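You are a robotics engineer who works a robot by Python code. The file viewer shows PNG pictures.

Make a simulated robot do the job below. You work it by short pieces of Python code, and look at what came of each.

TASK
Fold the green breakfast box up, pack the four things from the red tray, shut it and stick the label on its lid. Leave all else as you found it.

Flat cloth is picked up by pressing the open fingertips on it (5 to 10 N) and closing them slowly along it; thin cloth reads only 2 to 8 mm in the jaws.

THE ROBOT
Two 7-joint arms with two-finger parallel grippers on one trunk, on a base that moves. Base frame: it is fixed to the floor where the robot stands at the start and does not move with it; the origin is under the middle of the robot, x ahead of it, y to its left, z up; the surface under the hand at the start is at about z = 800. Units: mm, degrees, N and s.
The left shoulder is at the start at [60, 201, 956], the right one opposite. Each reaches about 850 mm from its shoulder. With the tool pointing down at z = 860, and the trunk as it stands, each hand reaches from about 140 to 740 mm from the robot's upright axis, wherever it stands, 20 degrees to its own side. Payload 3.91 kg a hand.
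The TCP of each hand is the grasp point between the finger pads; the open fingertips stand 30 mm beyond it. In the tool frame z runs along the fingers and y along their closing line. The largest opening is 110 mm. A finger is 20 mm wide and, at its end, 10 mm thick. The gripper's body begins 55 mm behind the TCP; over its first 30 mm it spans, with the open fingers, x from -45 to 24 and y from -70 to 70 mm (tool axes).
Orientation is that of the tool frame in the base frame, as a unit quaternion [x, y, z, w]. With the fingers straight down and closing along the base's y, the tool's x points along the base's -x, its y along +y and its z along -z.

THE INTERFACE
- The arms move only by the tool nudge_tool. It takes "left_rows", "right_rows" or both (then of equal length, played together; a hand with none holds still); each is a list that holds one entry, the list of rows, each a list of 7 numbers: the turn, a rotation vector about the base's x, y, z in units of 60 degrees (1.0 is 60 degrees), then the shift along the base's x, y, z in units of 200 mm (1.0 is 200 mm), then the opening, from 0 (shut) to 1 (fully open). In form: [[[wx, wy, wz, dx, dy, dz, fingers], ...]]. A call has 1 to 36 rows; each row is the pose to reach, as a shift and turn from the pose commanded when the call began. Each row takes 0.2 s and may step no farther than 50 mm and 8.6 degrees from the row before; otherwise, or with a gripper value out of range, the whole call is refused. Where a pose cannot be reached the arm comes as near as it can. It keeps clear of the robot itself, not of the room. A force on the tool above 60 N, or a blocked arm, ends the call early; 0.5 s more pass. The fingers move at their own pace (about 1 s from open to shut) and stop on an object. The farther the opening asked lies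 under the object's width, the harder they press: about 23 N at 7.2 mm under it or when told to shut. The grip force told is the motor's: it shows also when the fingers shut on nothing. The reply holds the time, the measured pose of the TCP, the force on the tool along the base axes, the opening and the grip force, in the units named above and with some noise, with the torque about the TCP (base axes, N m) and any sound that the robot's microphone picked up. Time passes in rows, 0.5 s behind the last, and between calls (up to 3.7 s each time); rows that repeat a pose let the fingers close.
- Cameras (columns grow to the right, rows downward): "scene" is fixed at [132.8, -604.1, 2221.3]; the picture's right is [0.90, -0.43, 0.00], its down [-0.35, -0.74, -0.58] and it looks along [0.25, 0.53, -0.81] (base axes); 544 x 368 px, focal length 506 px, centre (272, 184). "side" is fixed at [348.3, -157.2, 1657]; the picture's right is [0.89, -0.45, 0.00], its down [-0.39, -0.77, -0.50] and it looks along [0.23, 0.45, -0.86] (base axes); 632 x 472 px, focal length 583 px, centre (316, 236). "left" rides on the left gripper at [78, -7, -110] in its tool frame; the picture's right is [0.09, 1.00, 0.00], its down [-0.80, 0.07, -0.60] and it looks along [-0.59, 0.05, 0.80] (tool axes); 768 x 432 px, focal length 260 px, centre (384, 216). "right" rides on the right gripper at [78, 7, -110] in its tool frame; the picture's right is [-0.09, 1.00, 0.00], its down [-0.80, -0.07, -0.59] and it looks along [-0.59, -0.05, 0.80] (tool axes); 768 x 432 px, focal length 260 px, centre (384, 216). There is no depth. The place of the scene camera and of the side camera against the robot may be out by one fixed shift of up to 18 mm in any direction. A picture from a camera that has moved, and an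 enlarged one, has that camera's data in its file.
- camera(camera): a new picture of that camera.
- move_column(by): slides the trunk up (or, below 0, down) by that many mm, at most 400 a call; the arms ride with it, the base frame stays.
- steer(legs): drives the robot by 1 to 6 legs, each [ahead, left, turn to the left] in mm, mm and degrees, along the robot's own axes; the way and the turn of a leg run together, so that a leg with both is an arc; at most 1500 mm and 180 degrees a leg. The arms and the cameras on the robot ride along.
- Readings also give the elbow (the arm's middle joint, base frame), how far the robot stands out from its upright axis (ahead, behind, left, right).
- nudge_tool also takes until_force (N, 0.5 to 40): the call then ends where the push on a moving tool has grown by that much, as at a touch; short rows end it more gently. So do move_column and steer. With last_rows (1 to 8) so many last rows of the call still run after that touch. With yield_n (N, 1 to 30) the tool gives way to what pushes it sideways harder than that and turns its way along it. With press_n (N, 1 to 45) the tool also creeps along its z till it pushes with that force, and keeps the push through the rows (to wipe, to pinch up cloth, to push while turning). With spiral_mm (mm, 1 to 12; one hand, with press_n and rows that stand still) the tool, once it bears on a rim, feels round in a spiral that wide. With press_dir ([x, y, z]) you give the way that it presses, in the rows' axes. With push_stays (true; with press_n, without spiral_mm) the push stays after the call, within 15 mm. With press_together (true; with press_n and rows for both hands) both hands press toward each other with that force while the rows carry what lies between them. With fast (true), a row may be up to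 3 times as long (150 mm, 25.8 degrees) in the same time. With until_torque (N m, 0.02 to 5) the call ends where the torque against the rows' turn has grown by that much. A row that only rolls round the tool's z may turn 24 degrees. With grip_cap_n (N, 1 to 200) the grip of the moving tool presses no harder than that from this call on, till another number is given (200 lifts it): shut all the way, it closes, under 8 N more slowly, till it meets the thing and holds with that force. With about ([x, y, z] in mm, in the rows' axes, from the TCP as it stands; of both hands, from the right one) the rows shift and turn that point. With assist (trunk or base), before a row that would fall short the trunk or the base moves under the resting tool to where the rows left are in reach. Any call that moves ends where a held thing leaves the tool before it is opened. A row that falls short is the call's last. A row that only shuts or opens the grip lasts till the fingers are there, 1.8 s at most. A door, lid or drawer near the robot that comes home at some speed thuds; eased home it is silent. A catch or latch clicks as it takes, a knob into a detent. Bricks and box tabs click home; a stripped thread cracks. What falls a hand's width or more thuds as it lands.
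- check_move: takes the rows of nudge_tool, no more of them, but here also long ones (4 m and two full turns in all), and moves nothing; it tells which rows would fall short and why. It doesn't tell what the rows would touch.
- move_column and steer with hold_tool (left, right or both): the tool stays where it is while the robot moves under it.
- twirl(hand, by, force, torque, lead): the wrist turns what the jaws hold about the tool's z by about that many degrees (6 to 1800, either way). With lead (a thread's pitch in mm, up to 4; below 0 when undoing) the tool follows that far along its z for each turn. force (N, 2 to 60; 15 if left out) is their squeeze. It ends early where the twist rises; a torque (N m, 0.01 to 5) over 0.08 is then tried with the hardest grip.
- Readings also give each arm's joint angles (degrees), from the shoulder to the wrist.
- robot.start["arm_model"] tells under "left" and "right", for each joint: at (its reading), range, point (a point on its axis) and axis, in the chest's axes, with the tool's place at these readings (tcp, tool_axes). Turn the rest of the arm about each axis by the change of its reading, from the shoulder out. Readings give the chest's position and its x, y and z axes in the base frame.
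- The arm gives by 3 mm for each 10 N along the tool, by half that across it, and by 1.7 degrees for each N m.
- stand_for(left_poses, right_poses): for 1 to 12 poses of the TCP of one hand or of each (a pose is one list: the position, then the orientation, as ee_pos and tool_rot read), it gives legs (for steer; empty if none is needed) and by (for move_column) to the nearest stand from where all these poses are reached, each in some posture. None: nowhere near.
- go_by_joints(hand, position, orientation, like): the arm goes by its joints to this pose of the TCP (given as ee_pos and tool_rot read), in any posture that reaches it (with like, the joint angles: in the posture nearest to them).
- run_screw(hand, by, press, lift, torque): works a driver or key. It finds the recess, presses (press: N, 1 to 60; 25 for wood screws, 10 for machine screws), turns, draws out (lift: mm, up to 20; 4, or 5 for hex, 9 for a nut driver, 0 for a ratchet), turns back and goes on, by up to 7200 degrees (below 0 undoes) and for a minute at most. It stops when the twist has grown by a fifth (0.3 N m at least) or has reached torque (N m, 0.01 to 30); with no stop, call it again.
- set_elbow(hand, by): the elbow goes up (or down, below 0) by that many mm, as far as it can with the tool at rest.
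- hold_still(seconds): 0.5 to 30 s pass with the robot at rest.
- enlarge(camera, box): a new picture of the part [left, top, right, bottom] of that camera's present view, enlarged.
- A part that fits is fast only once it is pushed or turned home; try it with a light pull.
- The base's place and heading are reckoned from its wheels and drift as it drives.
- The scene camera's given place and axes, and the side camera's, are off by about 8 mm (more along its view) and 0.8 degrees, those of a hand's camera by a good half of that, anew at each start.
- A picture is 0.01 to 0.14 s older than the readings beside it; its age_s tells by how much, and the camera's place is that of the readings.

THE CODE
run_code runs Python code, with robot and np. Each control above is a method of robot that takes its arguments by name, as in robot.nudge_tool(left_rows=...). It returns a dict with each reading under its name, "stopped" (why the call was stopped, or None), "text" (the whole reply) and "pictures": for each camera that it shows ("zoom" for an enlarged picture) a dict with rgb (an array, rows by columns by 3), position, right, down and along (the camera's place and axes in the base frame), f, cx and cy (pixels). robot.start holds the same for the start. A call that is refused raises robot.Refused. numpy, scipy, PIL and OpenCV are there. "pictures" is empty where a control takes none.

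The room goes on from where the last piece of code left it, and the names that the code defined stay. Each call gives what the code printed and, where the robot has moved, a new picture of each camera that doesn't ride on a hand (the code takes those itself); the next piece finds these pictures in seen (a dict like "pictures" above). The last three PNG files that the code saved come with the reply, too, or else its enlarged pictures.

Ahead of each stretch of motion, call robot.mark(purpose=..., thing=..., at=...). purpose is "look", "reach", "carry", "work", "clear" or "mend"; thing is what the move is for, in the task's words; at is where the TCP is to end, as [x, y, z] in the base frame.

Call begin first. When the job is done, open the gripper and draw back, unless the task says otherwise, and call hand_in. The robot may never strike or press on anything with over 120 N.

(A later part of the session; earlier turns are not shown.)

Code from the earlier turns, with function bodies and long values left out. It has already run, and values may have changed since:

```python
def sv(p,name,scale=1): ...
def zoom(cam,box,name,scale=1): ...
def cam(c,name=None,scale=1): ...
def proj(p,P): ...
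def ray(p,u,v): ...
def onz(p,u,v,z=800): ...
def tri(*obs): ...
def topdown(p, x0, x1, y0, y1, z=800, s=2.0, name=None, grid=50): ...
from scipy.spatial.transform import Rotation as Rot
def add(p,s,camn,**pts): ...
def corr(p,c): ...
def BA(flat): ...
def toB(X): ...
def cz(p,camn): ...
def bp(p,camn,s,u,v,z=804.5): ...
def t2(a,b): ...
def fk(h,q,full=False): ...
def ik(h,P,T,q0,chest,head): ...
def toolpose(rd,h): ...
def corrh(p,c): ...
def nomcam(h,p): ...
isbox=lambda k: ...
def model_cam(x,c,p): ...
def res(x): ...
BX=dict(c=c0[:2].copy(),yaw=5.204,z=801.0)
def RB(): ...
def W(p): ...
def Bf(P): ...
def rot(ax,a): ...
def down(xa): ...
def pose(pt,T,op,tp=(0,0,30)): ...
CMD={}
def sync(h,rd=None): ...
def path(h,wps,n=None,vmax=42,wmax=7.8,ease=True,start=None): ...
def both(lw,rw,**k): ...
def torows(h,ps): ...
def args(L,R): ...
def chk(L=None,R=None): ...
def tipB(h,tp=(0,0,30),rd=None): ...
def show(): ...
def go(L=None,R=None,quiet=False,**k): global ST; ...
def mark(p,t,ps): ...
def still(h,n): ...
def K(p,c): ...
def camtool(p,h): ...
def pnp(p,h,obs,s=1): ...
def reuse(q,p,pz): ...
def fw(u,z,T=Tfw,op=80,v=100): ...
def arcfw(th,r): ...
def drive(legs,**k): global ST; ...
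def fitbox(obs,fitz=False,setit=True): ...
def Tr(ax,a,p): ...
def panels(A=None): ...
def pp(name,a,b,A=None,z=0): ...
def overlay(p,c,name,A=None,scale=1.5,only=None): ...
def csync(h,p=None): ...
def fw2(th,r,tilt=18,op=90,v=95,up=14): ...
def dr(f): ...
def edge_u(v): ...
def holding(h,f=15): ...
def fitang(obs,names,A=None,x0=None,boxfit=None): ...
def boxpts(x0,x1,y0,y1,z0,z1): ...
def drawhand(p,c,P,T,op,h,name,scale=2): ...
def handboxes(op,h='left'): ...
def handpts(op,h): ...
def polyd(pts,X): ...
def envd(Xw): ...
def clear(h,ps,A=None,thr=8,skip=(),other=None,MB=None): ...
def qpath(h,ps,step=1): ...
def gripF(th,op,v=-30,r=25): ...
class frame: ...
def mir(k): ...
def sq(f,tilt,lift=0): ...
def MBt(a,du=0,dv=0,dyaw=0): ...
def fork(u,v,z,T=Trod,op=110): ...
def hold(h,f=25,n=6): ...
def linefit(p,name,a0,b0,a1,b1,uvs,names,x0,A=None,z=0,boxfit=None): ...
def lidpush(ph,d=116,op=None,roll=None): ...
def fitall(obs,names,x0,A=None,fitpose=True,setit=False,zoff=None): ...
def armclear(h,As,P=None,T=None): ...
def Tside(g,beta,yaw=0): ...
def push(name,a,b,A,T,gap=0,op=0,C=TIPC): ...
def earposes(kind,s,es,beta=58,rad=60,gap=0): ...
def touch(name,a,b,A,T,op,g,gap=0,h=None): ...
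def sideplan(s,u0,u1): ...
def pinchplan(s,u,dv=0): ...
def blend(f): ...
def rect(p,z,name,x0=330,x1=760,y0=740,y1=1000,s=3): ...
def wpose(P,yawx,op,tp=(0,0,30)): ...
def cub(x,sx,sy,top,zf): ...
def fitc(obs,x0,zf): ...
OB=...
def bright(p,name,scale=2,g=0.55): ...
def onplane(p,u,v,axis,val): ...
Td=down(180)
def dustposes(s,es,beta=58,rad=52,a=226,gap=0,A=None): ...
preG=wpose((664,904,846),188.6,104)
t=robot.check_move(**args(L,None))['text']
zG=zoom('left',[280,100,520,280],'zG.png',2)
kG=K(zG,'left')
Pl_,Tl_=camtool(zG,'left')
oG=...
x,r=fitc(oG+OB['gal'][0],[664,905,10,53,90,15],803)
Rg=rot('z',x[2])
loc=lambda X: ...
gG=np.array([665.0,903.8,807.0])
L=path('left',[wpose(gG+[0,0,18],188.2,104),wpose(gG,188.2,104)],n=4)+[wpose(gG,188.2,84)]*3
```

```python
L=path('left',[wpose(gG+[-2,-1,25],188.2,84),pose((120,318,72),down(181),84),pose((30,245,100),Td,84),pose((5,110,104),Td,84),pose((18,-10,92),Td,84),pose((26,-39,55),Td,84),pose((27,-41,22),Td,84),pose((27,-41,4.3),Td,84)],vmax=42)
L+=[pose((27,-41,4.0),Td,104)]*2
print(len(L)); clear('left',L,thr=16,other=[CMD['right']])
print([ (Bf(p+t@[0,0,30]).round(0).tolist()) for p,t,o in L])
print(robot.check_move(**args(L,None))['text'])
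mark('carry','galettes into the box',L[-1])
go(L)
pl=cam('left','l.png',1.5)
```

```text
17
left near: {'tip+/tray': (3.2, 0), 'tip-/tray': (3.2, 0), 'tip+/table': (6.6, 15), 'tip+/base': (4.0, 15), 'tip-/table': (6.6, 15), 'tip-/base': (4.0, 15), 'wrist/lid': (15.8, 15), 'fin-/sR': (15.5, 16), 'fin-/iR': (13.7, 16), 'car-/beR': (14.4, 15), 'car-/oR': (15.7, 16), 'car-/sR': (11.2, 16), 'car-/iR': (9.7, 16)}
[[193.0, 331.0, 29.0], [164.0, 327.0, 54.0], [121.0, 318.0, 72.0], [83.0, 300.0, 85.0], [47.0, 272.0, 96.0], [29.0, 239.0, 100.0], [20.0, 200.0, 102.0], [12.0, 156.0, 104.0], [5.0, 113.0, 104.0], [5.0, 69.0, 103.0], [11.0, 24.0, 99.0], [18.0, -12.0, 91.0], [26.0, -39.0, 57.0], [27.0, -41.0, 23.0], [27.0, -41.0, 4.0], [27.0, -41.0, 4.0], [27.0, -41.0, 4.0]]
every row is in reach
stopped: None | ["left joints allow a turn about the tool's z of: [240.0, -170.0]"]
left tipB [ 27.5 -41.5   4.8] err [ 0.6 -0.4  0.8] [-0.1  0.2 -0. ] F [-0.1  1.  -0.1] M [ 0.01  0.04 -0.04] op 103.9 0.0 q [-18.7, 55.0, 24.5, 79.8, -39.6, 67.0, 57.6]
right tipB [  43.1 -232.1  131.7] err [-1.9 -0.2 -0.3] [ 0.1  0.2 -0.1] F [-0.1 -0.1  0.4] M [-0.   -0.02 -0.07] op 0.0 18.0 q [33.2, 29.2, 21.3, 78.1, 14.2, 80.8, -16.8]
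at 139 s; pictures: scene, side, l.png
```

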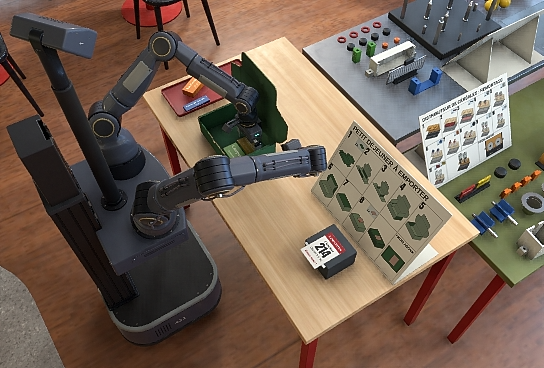

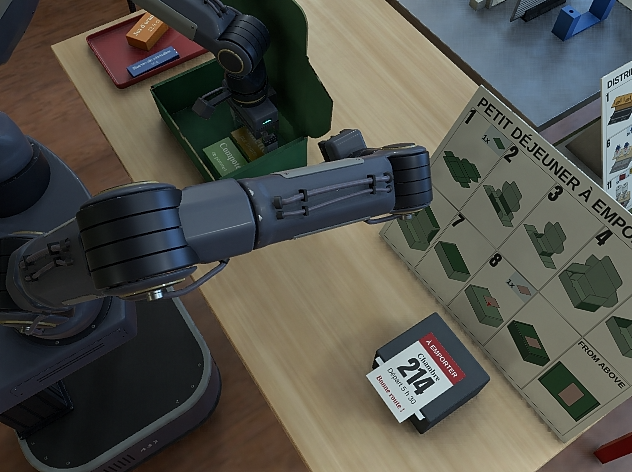

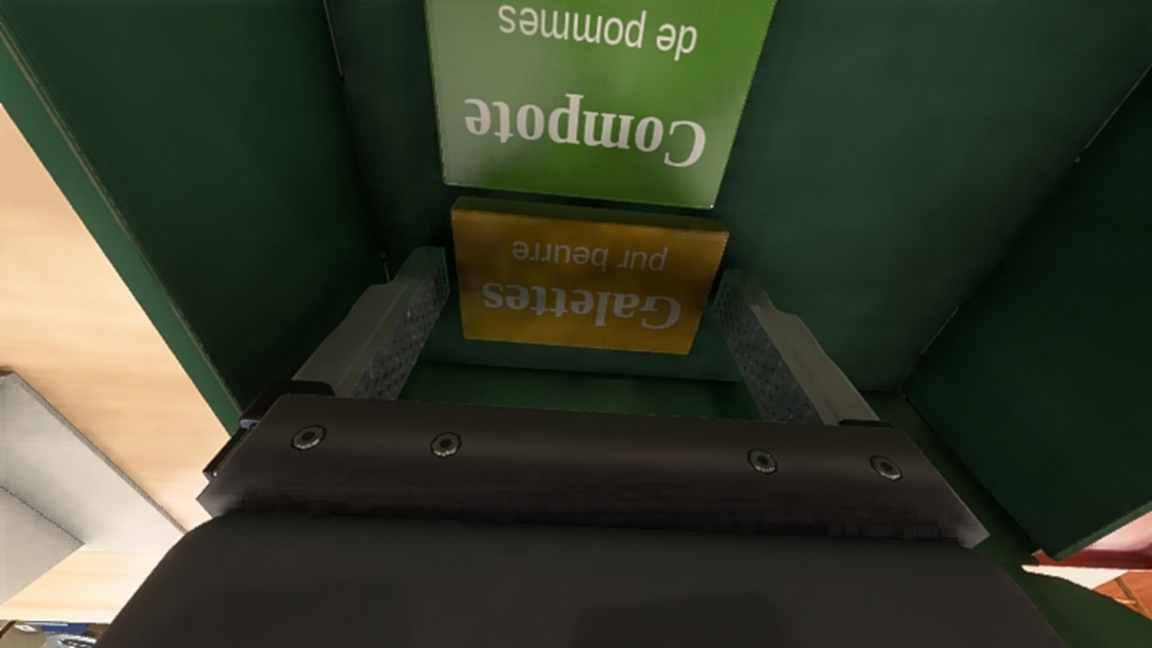

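```python
gJ=np.array([466.8,894.2,815.0])
L=path('left',[pose((26,-40,48),Td,104),pose((20,-15,94),Td,100),pose((5,100,106),down(188),85),pose((-3,230,100),down(201),68),wpose(gJ+[0,-10,48],217,65),wpose(gJ+[0,0,20],218.5,65),wpose(gJ,218.5,65)],vmax=42)
L+=[wpose(gJ,218.5,40)]*3
print(len(L)); clear('left',L,thr=12)
print([ (Bf(p+t@[0,0,30]).round(0).tolist()) for p,t,o in L])
print(robot.check_move(**args(L,None))['text'])
mark('reach','juice carton',L[-1])
go(L)
pl=cam('left','l.png',1.5)
```

```text
16
left near: {'tip+/tray': (-13.9, 12), 'tip-/tray': (-13.9, 12), 'fin+/tray': (10.9, 15), 'fin-/tray': (10.9, 15)}
[[27.0, -41.0, 30.0], [24.0, -32.0, 74.0], [18.0, -5.0, 97.0], [12.0, 36.0, 103.0], [7.0, 83.0, 106.0], [3.0, 127.0, 106.0], [-0.0, 170.0, 104.0], [-2.0, 212.0, 101.0], [-4.0, 255.0, 96.0], [-5.0, 301.0, 82.0], [-4.0, 335.0, 61.0], [-3.0, 347.0, 31.0], [-3.0, 347.0, 11.0], [-3.0, 347.0, 11.0], [-3.0, 347.0, 11.0], [-3.0, 347.0, 11.0]]
every row is in reach
stopped: None | ['left_mean force: [-0.11, 0.18, 0.02]', 'right_mean force: [0.28, 0.15, -0.13]', "left joints allow a turn about the tool's z of: [230.0, -210.0]"]
left tipB [ -2.8 347.   12.6] err [-0.2  0.4  1.3] [-0.   0.1 -0.3] F [-0.3 -0.2 -0.4] M [ 0.05 -0.02  0.02] op 49.7 20.5 q [23.9, 24.6, 14.5, 99.9, -31.1, 56.4, 37.8]
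right tipB [  44.4 -231.1  130.2] err [-0.6  0.9 -1.8] [ 0.   0.1 -0.1] F [-0.6  0.4 -0.5] M [-0.02 -0.01 -0.02] op 0.0 18.1 q [33.2, 29.3, 21.2, 78.1, 14.2, 80.7, -16.9]
at 143 s; pictures: scene, side, l.png
```

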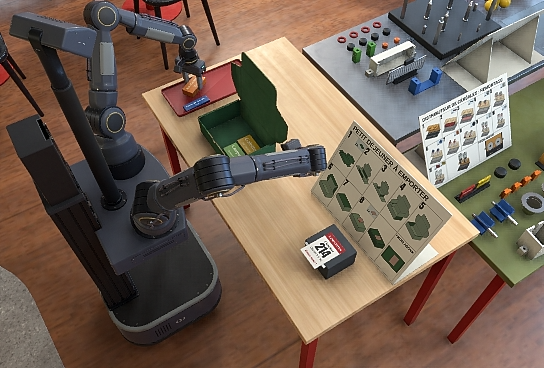

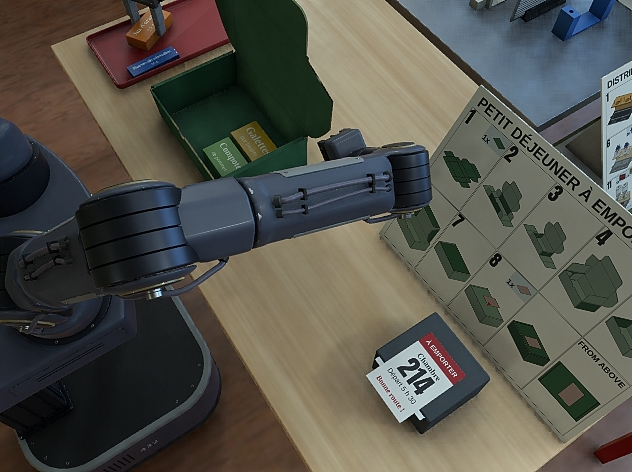

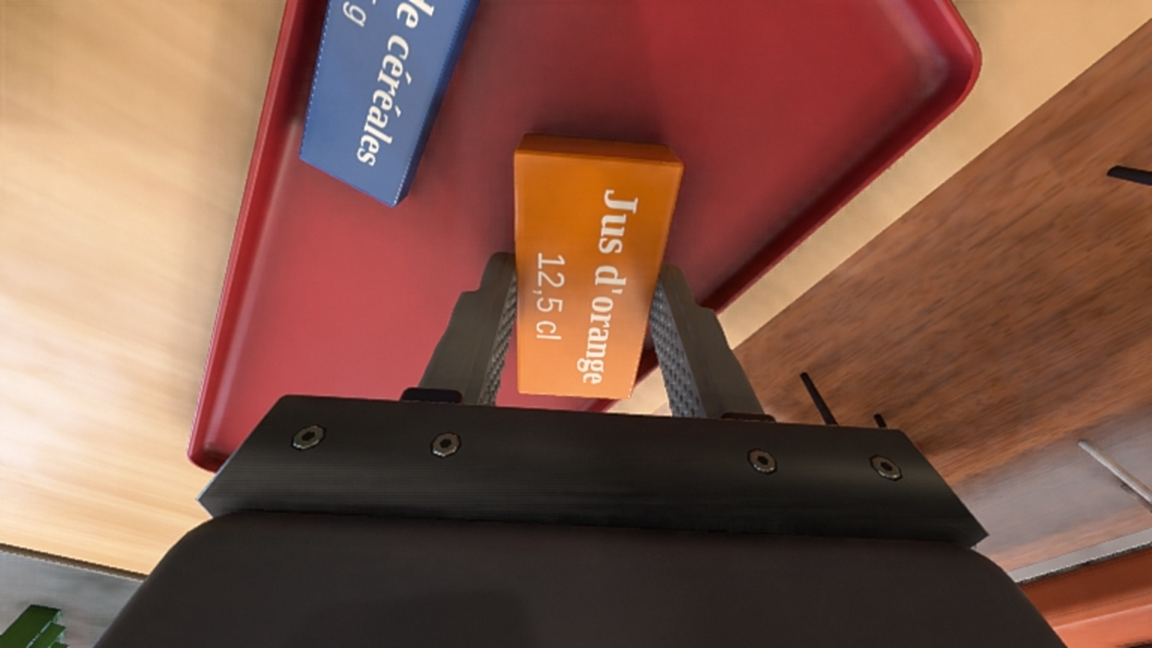

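```python
L=path('left',[wpose(gJ+[0,-3,30],217,40),pose((0,300,88),down(203),40),pose((2,215,108),down(191),40),pose((4,115,110),down(181),40),pose((5,73,92),Td,40),pose((5,70.5,55),Td,40),pose((5,70.5,26),Td,40),pose((5,70.5,11.5),Td,40)],vmax=40)
L+=[pose((5,70.5,11.0),Td,58)]*2
print(len(L)); clear('left',L,thr=12)
print([ (Bf(p+t@[0,0,30]).round(0).tolist()) for p,t,o in L])
print(robot.check_move(**args(L,None))['text'])
```

```text
13
left near: {'tip+/tray': (11.2, 0), 'tip-/tray': (11.2, 0), 'tip+/base': (11.0, 11), 'tip-/base': (11.0, 11), 'tip+/iL': (11.6, 11), 'fin+/feL': (11.7, 11), 'fin+/beL': (11.4, 11), 'fin+/sL': (11.3, 11), 'fin+/iL': (8.5, 12), 'car+/sL': (7.3, 11), 'car+/iL': (6.1, 11)}
[[-3.0, 344.0, 37.0], [-2.0, 324.0, 72.0], [0.0, 289.0, 93.0], [1.0, 248.0, 104.0], [2.0, 206.0, 108.0], [3.0, 164.0, 109.0], [4.0, 123.0, 110.0], [5.0, 79.0, 99.0], [5.0, 71.0, 64.0], [5.0, 71.0, 30.0], [5.0, 71.0, 12.0], [5.0, 71.0, 11.0], [5.0, 71.0, 11.0]]
every row is in reach
at 143 s; pictures: scene, side
```

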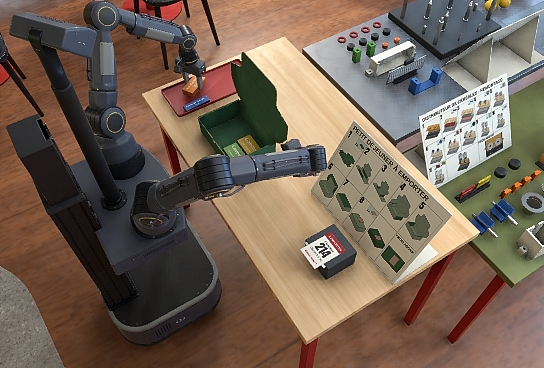

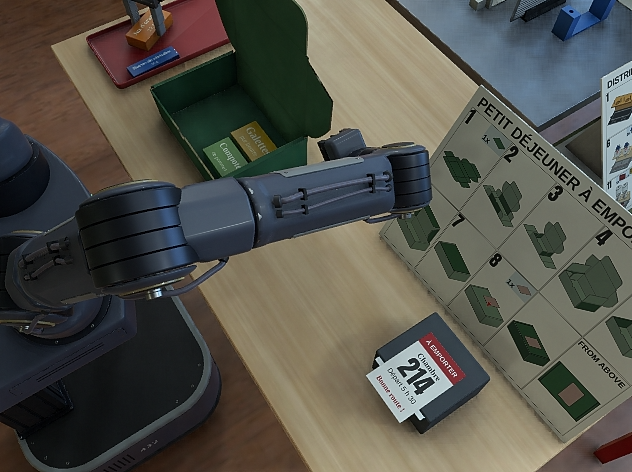

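```python
L=L[:9]+[pose((5,70.5,34),Td,40),pose((5,70.5,17),Td,40),pose((5,70.5,11.3),Td,40)]+[pose((5,70.5,11.0),Td,58)]*2
mark('carry','juice carton into the box',L[-1])
go(L)
pl=cam('left','l.png',1.5)
```

```text
stopped: None | ["left joints allow a turn about the tool's z of: [240.0, -200.0]"]
left tipB [ 5.4 71.5 12. ] err [0.4 0.9 1. ] [ 0.2 -0.  -0.2] F [ 0.6 -0.4 -0.2] M [0.03 0.03 0.  ] op 57.6 0.0 q [-6.1, 41.6, 25.0, 96.6, -39.9, 61.6, 51.0]
right tipB [  44.1 -232.5  130.7] err [-0.9 -0.5 -1.3] [0.1 0.  0.1] F [1.3 1.  0.1] M [0.02 0.01 0.  ] op 0.0 17.8 q [33.2, 29.2, 21.2, 78.1, 14.2, 80.8, -16.9]
at 147 s; pictures: scene, side, l.png
```

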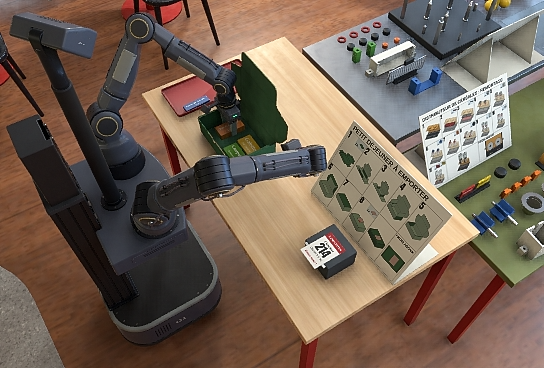

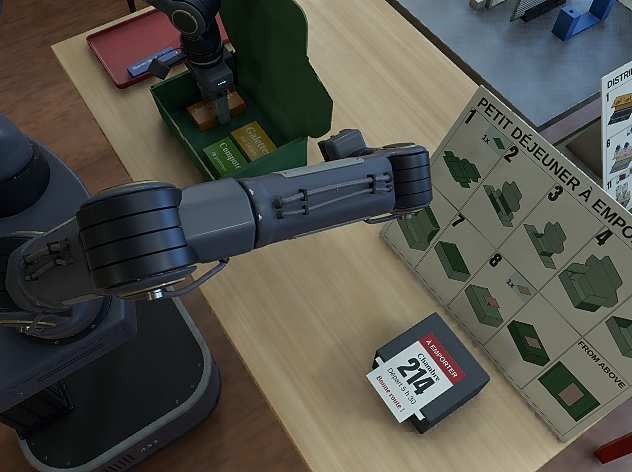

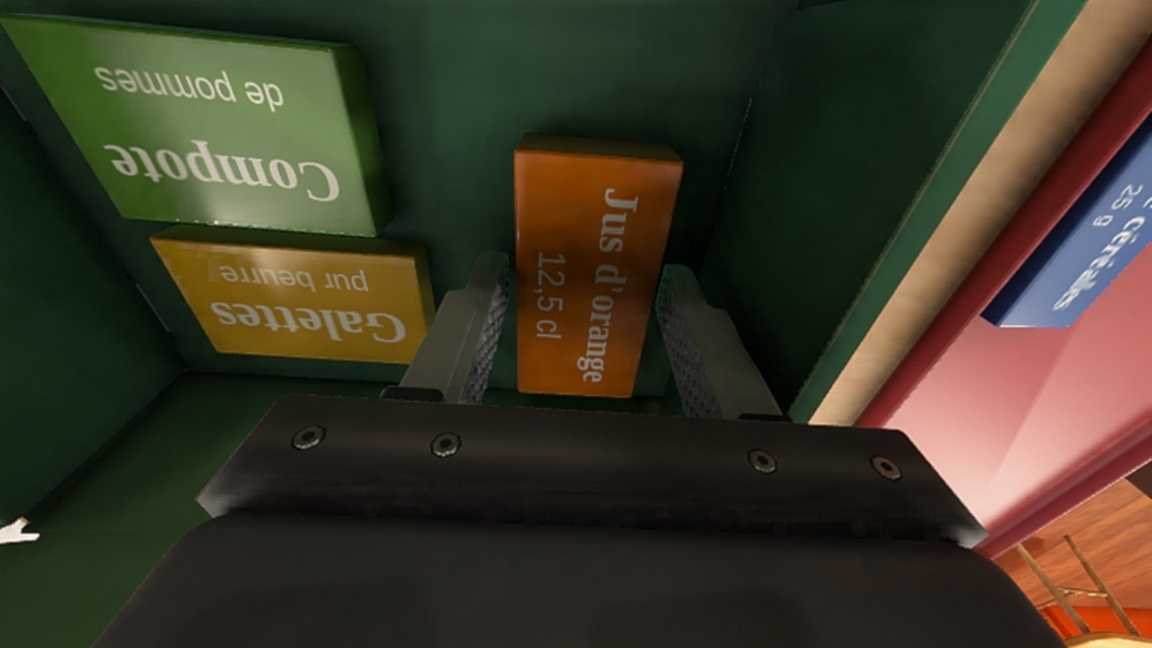

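```python
preB=wpose((441.2,800.4,842),101.6,110)
L=path('left',[pose((5,70.5,48),Td,58),pose((2,76,95),down(174),62),pose((-12,135,106),down(150),90),pose((-30,215,92),down(120),110),pose((-38,250,62),down(101),110),preB],vmax=42,wmax=7.9)
print(len(L)); clear('left',L,thr=12)
print([ (Bf(p+t@[0,0,30]).round(0).tolist()) for p,t,o in L])
qpath('left',L,5)
t=robot.check_move(**args(L,None))['text']; print(t)
assert t.startswith('every')
mark('reach','cereal bar',L[-1])
go(L)
pl=cam('left','l.png',1.5)
zR=zoom('left',[270,90,530,270],'zR.png',2)
```

```text
13
left near: {'fin+/beL': (11.5, 0), 'fin+/sL': (11.4, 0), 'fin+/iL': (9.4, 0), 'tip+/iL': (11.9, 1)}
[[5.0, 71.0, 37.0], [3.0, 73.0, 85.0], [-0.0, 83.0, 99.0], [-5.0, 104.0, 104.0], [-10.0, 127.0, 106.0], [-15.0, 149.0, 105.0], [-20.0, 171.0, 103.0], [-25.0, 194.0, 98.0], [-30.0, 213.0, 93.0], [-34.0, 230.0, 84.0], [-37.0, 245.0, 70.0], [-39.0, 253.0, 53.0], [-39.0, 257.0, 38.0]]
([4.0, 28.0, 34.0, 96.0, -35.0, 74.0, 15.0], np.float64(0.0))
([25.0, 20.0, 40.0, 105.0, -35.0, 68.0, -38.0], np.float64(0.0))
every row is in reach
stopped: None | ["left joints allow a turn about the tool's z of: [140.0, -240.0]"]
left tipB [-40.  258.1  39. ] err [-0.5  1.5  0.7] [0.1 0.2 0. ] F [ 0.3  0.5 -0.4] M [ 0.01  0.03 -0.03] op 108.0 0.1 q [32.6, 22.7, 41.4, 109.9, -40.1, 62.2, -56.3]
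right tipB [  44.  -231.9  130.8] err [-0.9  0.  -1.2] [0.1 0.1 0.1] F [-0.  -0.3 -0.6] M [-0.03 -0.02 -0.01] op 0.0 18.0 q [33.2, 29.3, 21.2, 78.1, 14.2, 80.8, -16.9]
zR.png (432, 768, 3) {'position': array([419.8, 876.6, 983.8]), 'right': array([ 0.9577,  0.2877, -0.0042]), 'down': array([ 0.2339, -0.7701,  0.5934]), 'along': array([ 0.1675, -0.5694, -0.8049]), 'f': 623.7, 'cx': 345.6, 'cy': 302.4, 'age_s': 0.018}
at 150 s; pictures: scene, side, l.png, zR.png
```

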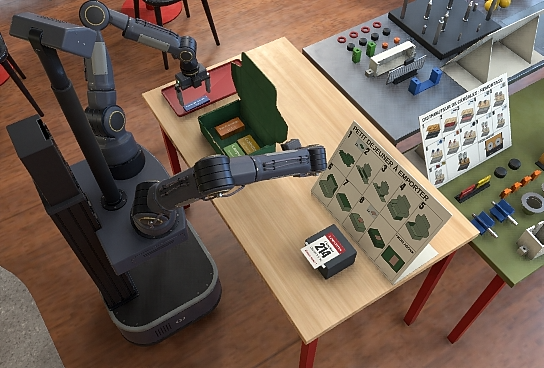

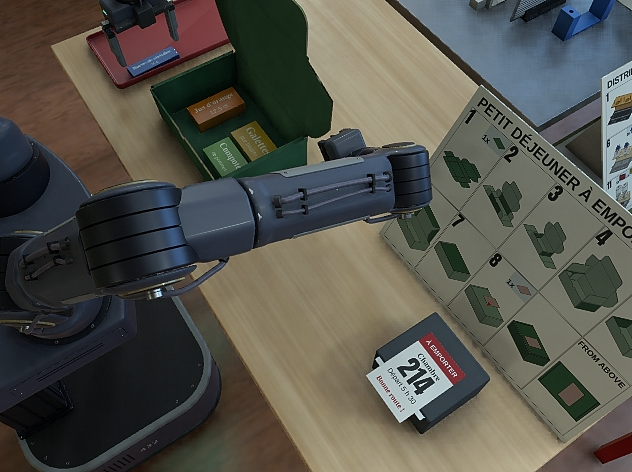

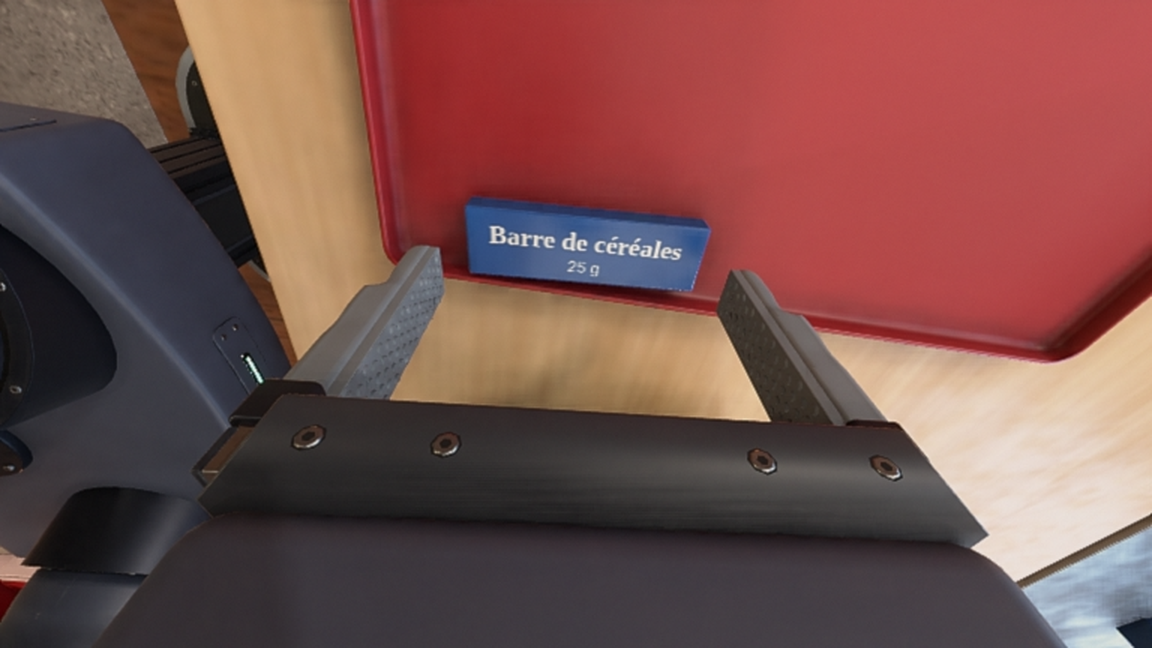

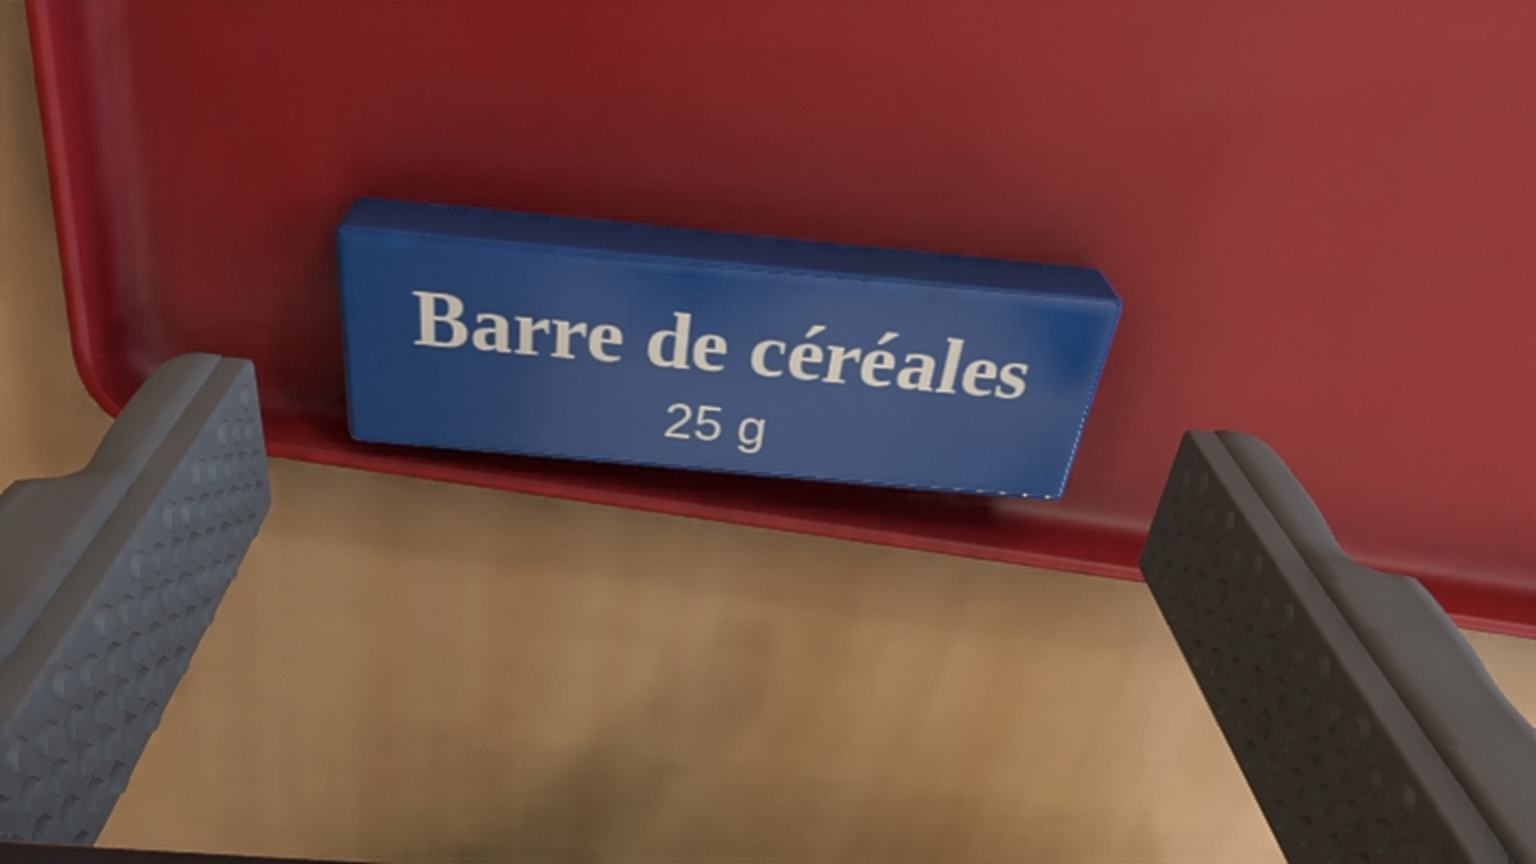

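```python
kR=K(zR,'left'); Pl_,Tl_=camtool(zR,'left')
oR_=[(kR,2,-1,1,1,337,228),(kR,2,1,1,1,1122,301),(kR,2,1,-1,1,1062,499),(kR,2,-1,-1,1,350,439),(kR,2,-1,1,0,357,197),(kR,2,1,1,0,1099,268)]
for zf in(800,802,804):
    print(zf,'both',*[np.round(a,1) for a in fitc(oR_+OB['bar'][0],OB['bar'][1],zf)],'this',*[np.round(a,1) for a in fitc(oR_,OB['bar'][1],zf)])
x,r=fitc(oR_,OB['bar'][1],802)
Rg=rot('z',x[2]); loc=lambda X:(Rg.T@(X-[x[0],x[1],0])).round(1)
print('tips',[loc(onz(kR,u/2,v/2,Pl_[2]-30)) for u,v in[(252,361),(1185,433)]],'model',[loc(Pl_+Tl_@[10,s*54,30]) for s in(-1,1)],loc(Pl_),Pl_,np.degrees(Rot.from_matrix(Tl_@down(101.6).T).as_rotvec()))
```

```text
800 both [442.3 800.3  11.5 104.6  30.3  15.7] 2.0 this [443.1 798.9  11.5 106.3  31.5  12.5] 0.4
802 both [442.2 800.5  11.5 104.2  30.5  14. ] 1.6 this [442.8 799.7  11.5 105.   31.2  12.4] 0.4
804 both [442.1 800.6  11.5 103.7  30.8  12.3] 1.5 this [442.5 800.6  11.5 103.8  30.8  12.2] 0.4
tips [array([-55.4,  10.1, 843.7]), array([ 53.2,  11.4, 843.7])] model [array([-54.7,  11.9, 843.9]), array([ 53.3,  12.2, 843.5])] [-5.000e-01  2.000e+00  8.737e+02] [441.85216067 801.6002812  873.70120623] [ 0.00069873  0.25152014 -0.00446321]
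at 150 s; pictures: none, as the robot has not moved
```

```python
csync('left',zR)
gB=np.array([442.7,801.2,807.0])
L=[wpose(gB+[0,0,z_],101.5,110) for z_ in(28,20,13,8,4,0)]+[wpose(gB,101.5,110)]+[wpose(gB,101.5,92)]*2
mark('reach','cereal bar',L[-1])
go(L,until_force=7)
pl=cam('left','l.png',1.5)
```

```text
stopped: None | ['left_mean force: [0.23, -0.25, -0.18]', 'right_mean force: [0.08, 0.13, -0.49]', "left joints allow a turn about the tool's z of: [130.0, -320.0]"]
left tipB [-38.7 256.    4.4] err [-0.9 -1.1  1.1] [-0.1 -0.1 -0.1] F [ 0.1 -0.4 -0.3] M [ 0.01 -0.01  0.03] op 103.8 23.5 q [31.7, 26.7, 38.5, 112.2, -44.7, 57.0, -53.3]
right tipB [  44.  -231.9  130.9] err [-0.9  0.  -1.1] [0.1 0.1 0.1] F [-1.   0.2  0.3] M [0.02 0.01 0.  ] op 0.0 18.1 q [33.2, 29.3, 21.2, 78.1, 14.2, 80.8, -16.9]
at 152 s; pictures: scene, side, l.png
```

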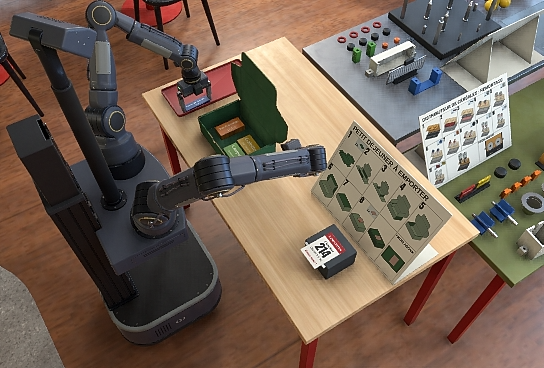

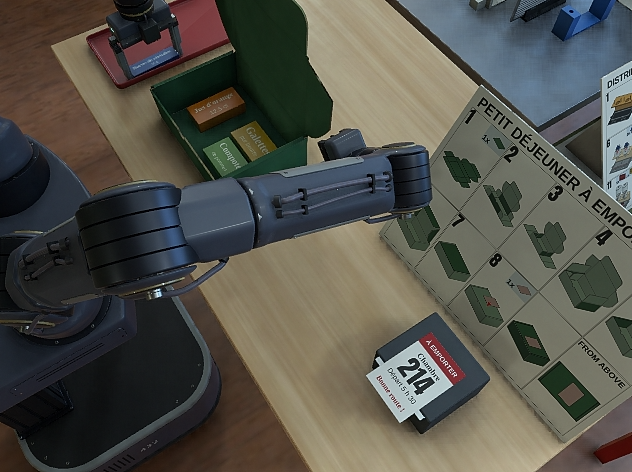

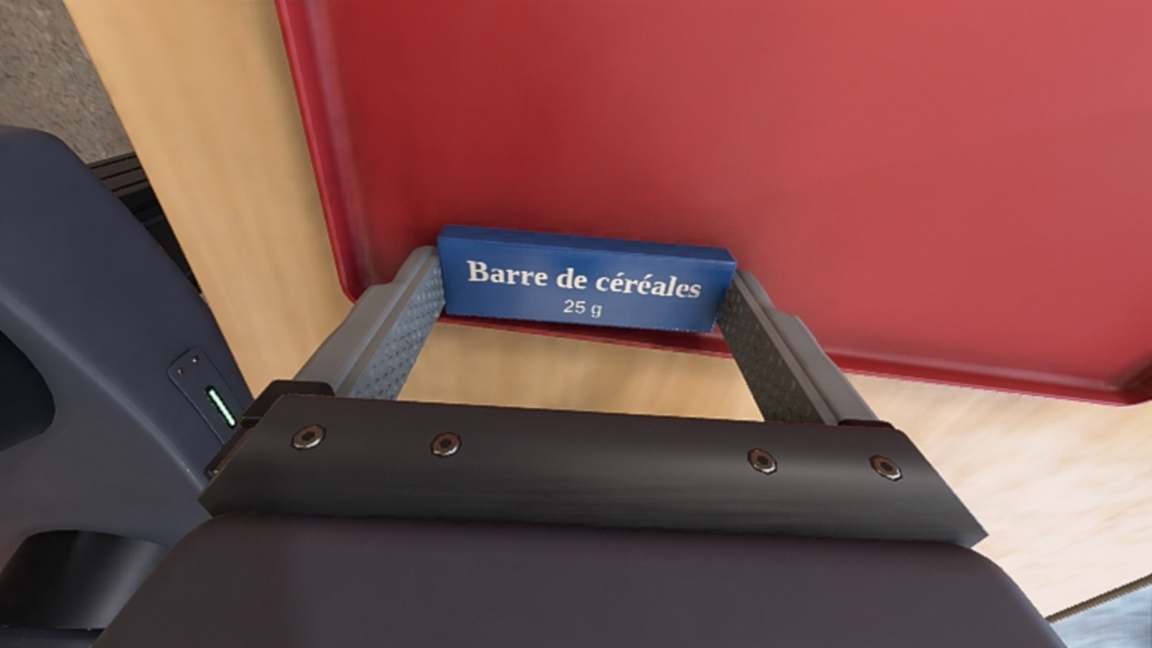

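```python
ps_=cam('side'); pr=cam('right')
zs_=zoom('side',[130,0,370,215],'zs.png',2)
BXz=BX['z']; BX['z']=BXz-2.7
overlay(zs_,'side','zs.png',scale=2,only=['base','F','B','sL','sR','lid','tuck','dR','dL'])
overlay(pr,'right','r.png',scale=2,only=['base','F','B','sL','sR','lid','tuck','dR','dL'])
BX['z']=BXz
```

```text
zs.png (472, 632, 3) {'position': array([ 348.3, -157.2, 1657. ]), 'right': array([ 0.8918, -0.4524,  0.    ]), 'down': array([-0.391 , -0.7708, -0.503 ]), 'along': array([ 0.2275,  0.4486, -0.8643]), 'f': 1279.8, 'cx': 460.9, 'cy': 518.1, 'age_s': 0.061}
at 152 s; pictures: zs.png, r.png
```

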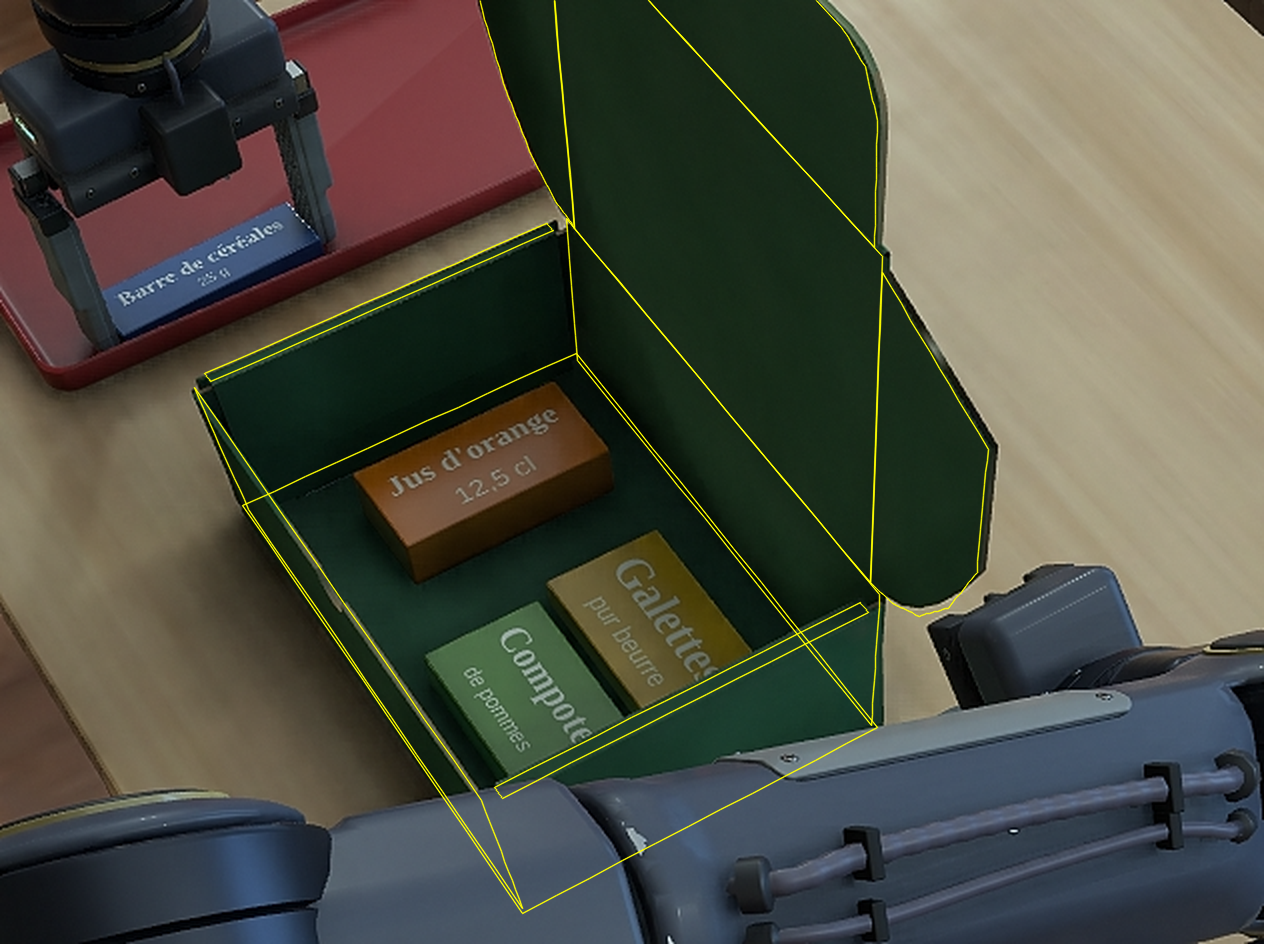

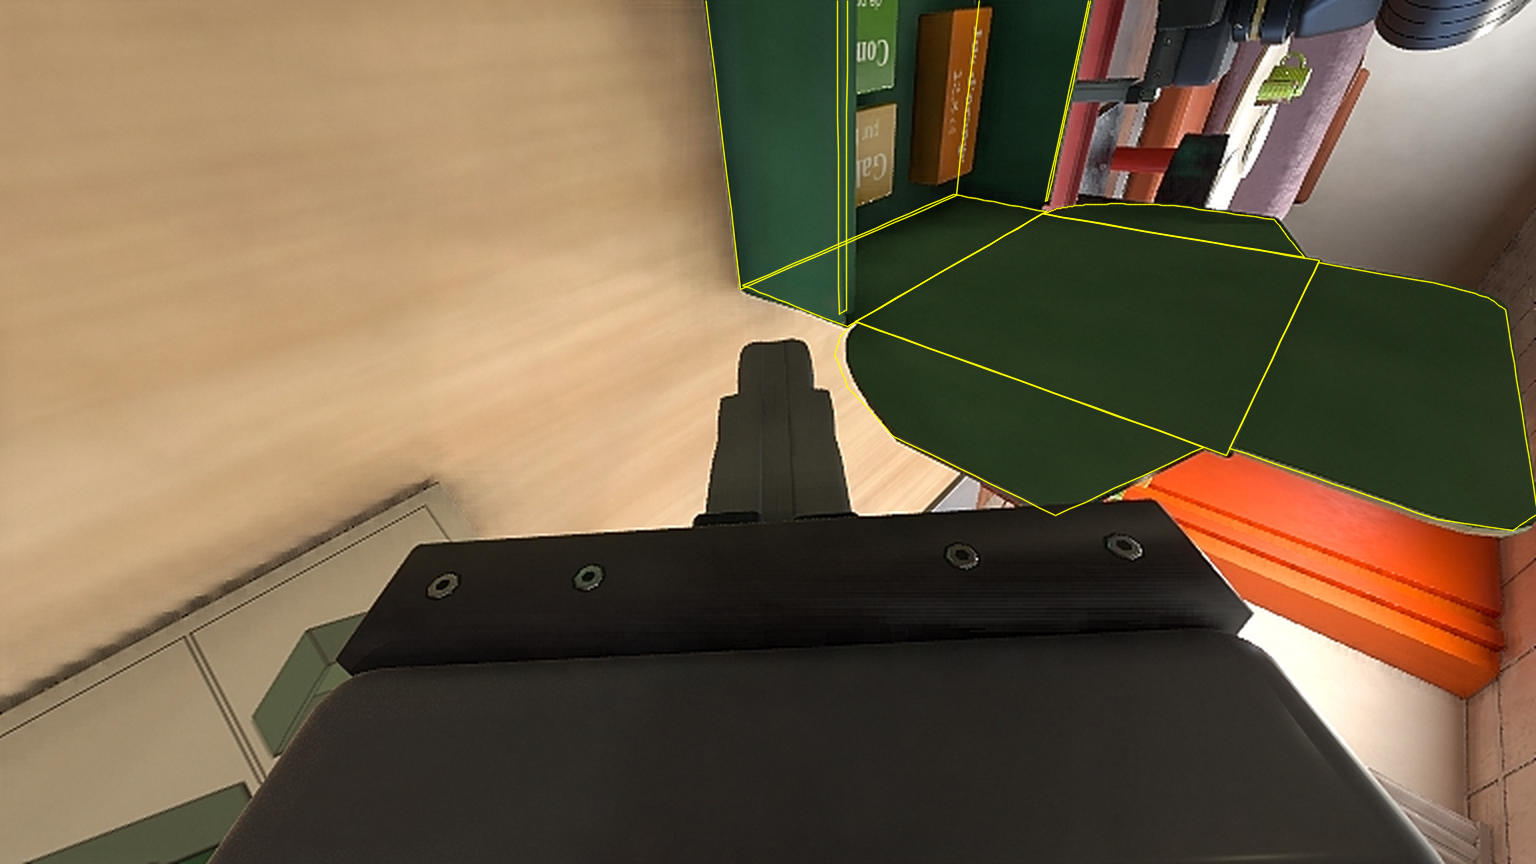

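```python
T9=down(90)
L=path('left',[wpose(gB+[0,1,30],101.5,92),pose((-32,225,82),down(93),92),pose((-20,150,102),T9,92),pose((-8,70,101),T9,92),pose((-4,30,80),T9,92),pose((-3,26,48),T9,92)],vmax=40,n=9)
L+=[pose((-3,26,z_),T9,92) for z_ in(26,11,4.5)]+[pose((-3,26,3.8),T9,110)]*2
csync('right',pr)
Tq=Tside(-1,56)
R=path('right',[pose((88,-218,138),Tside(-1,51),0),pose((111,-203,141),Tq,0),pose((113,-186,141),Tq,0),pose((111,-171,141),Tq,0)],n=10)
R=[CMD['right']]*3+R
clear('left',L,thr=16); clear('right',R,thr=30)
print([ (Bf(p+t@[0,0,30]).round(0).tolist()) for p,t,o in L]); print([ (Bf(p+t@[0,0,30]).round(0).tolist()) for p,t,o in R])
t=robot.check_move(**args(L,R))['text']; print(t)
```

```text
left near: {'tip+/tray': (3.2, 0), 'tip-/tray': (3.2, 0), 'tip+/table': (6.4, 13), 'tip+/base': (3.8, 13), 'tip-/table': (6.4, 13), 'tip-/base': (3.8, 13), 'tip-/F': (15.0, 12), 'fin-/F': (12.8, 13), 'car-/F': (11.8, 13)}
right near: {'tip+/dR': (5.7, 12), 'tip-/dR': (6.4, 12), 'sb/stand': (24.9, 9), 'fin+/dR': (5.5, 12), 'fin-/dR': (8.7, 12)}
[[-38.0, 258.0, 29.0], [-35.0, 242.0, 67.0], [-30.0, 210.0, 89.0], [-23.0, 168.0, 101.0], [-16.0, 127.0, 102.0], [-10.0, 85.0, 101.0], [-5.0, 43.0, 92.0], [-3.0, 28.0, 69.0], [-3.0, 26.0, 48.0], [-3.0, 26.0, 26.0], [-3.0, 26.0, 11.0], [-3.0, 26.0, 4.0], [-3.0, 26.0, 4.0], [-3.0, 26.0, 4.0]]
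[[47.0, -231.0, 132.0], [47.0, -231.0, 132.0], [47.0, -231.0, 132.0], [54.0, -230.0, 133.0], [65.0, -227.0, 135.0], [76.0, -223.0, 137.0], [87.0, -219.0, 138.0], [99.0, -214.0, 139.0], [109.0, -207.0, 141.0], [112.0, -197.0, 141.0], [113.0, -185.0, 141.0], [112.0, -176.0, 141.0], [111.0, -171.0, 141.0]]
every row is in reach
at 152 s; pictures: scene, side
```

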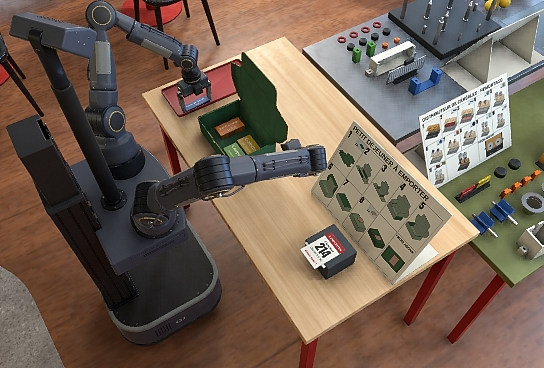

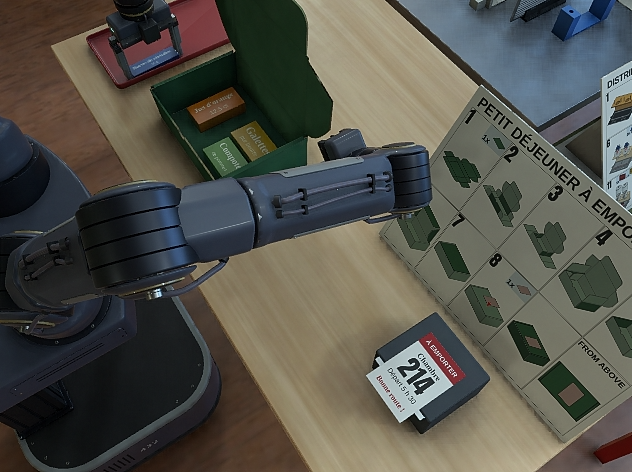

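```python
L2=L+[pose((-3,26,1.0),T9,110),pose((-3,26,-2.5),T9,110)]
mark('carry','cereal bar into the box',L2[-1])
go(L2,R)
pl=cam('left','l.png',1.5); pr=cam('right','r.png',1.5)
```

```text
stopped: None | ["left joints allow a turn about the tool's z of: [160.0, -280.0]", "right joints allow a turn about the tool's z of: [200.0, -200.0]"]
left tipB [-4.4 25.  -0.7] err [-1.4 -1.   1.8] [ 0.   0.  -0.4] F [-0.2 -0.2  4.4] M [-0.03  0.03  0.02] op 110.2 0.1 q [-2.9, 50.1, 38.0, 95.1, -50.6, 66.3, -26.5]
right tipB [ 107.8 -170.5  141.5] err [-3.1  0.5  0.5] [-0.   0.1  0.1] F [ 0.4 -0.3  0.2] M [ 0.01 -0.02  0.02] op 0.0 18.2 q [28.4, 41.3, 25.5, 66.7, 19.3, 80.7, -11.9]
at 156 s; pictures: scene, side, l.png, r.png
```

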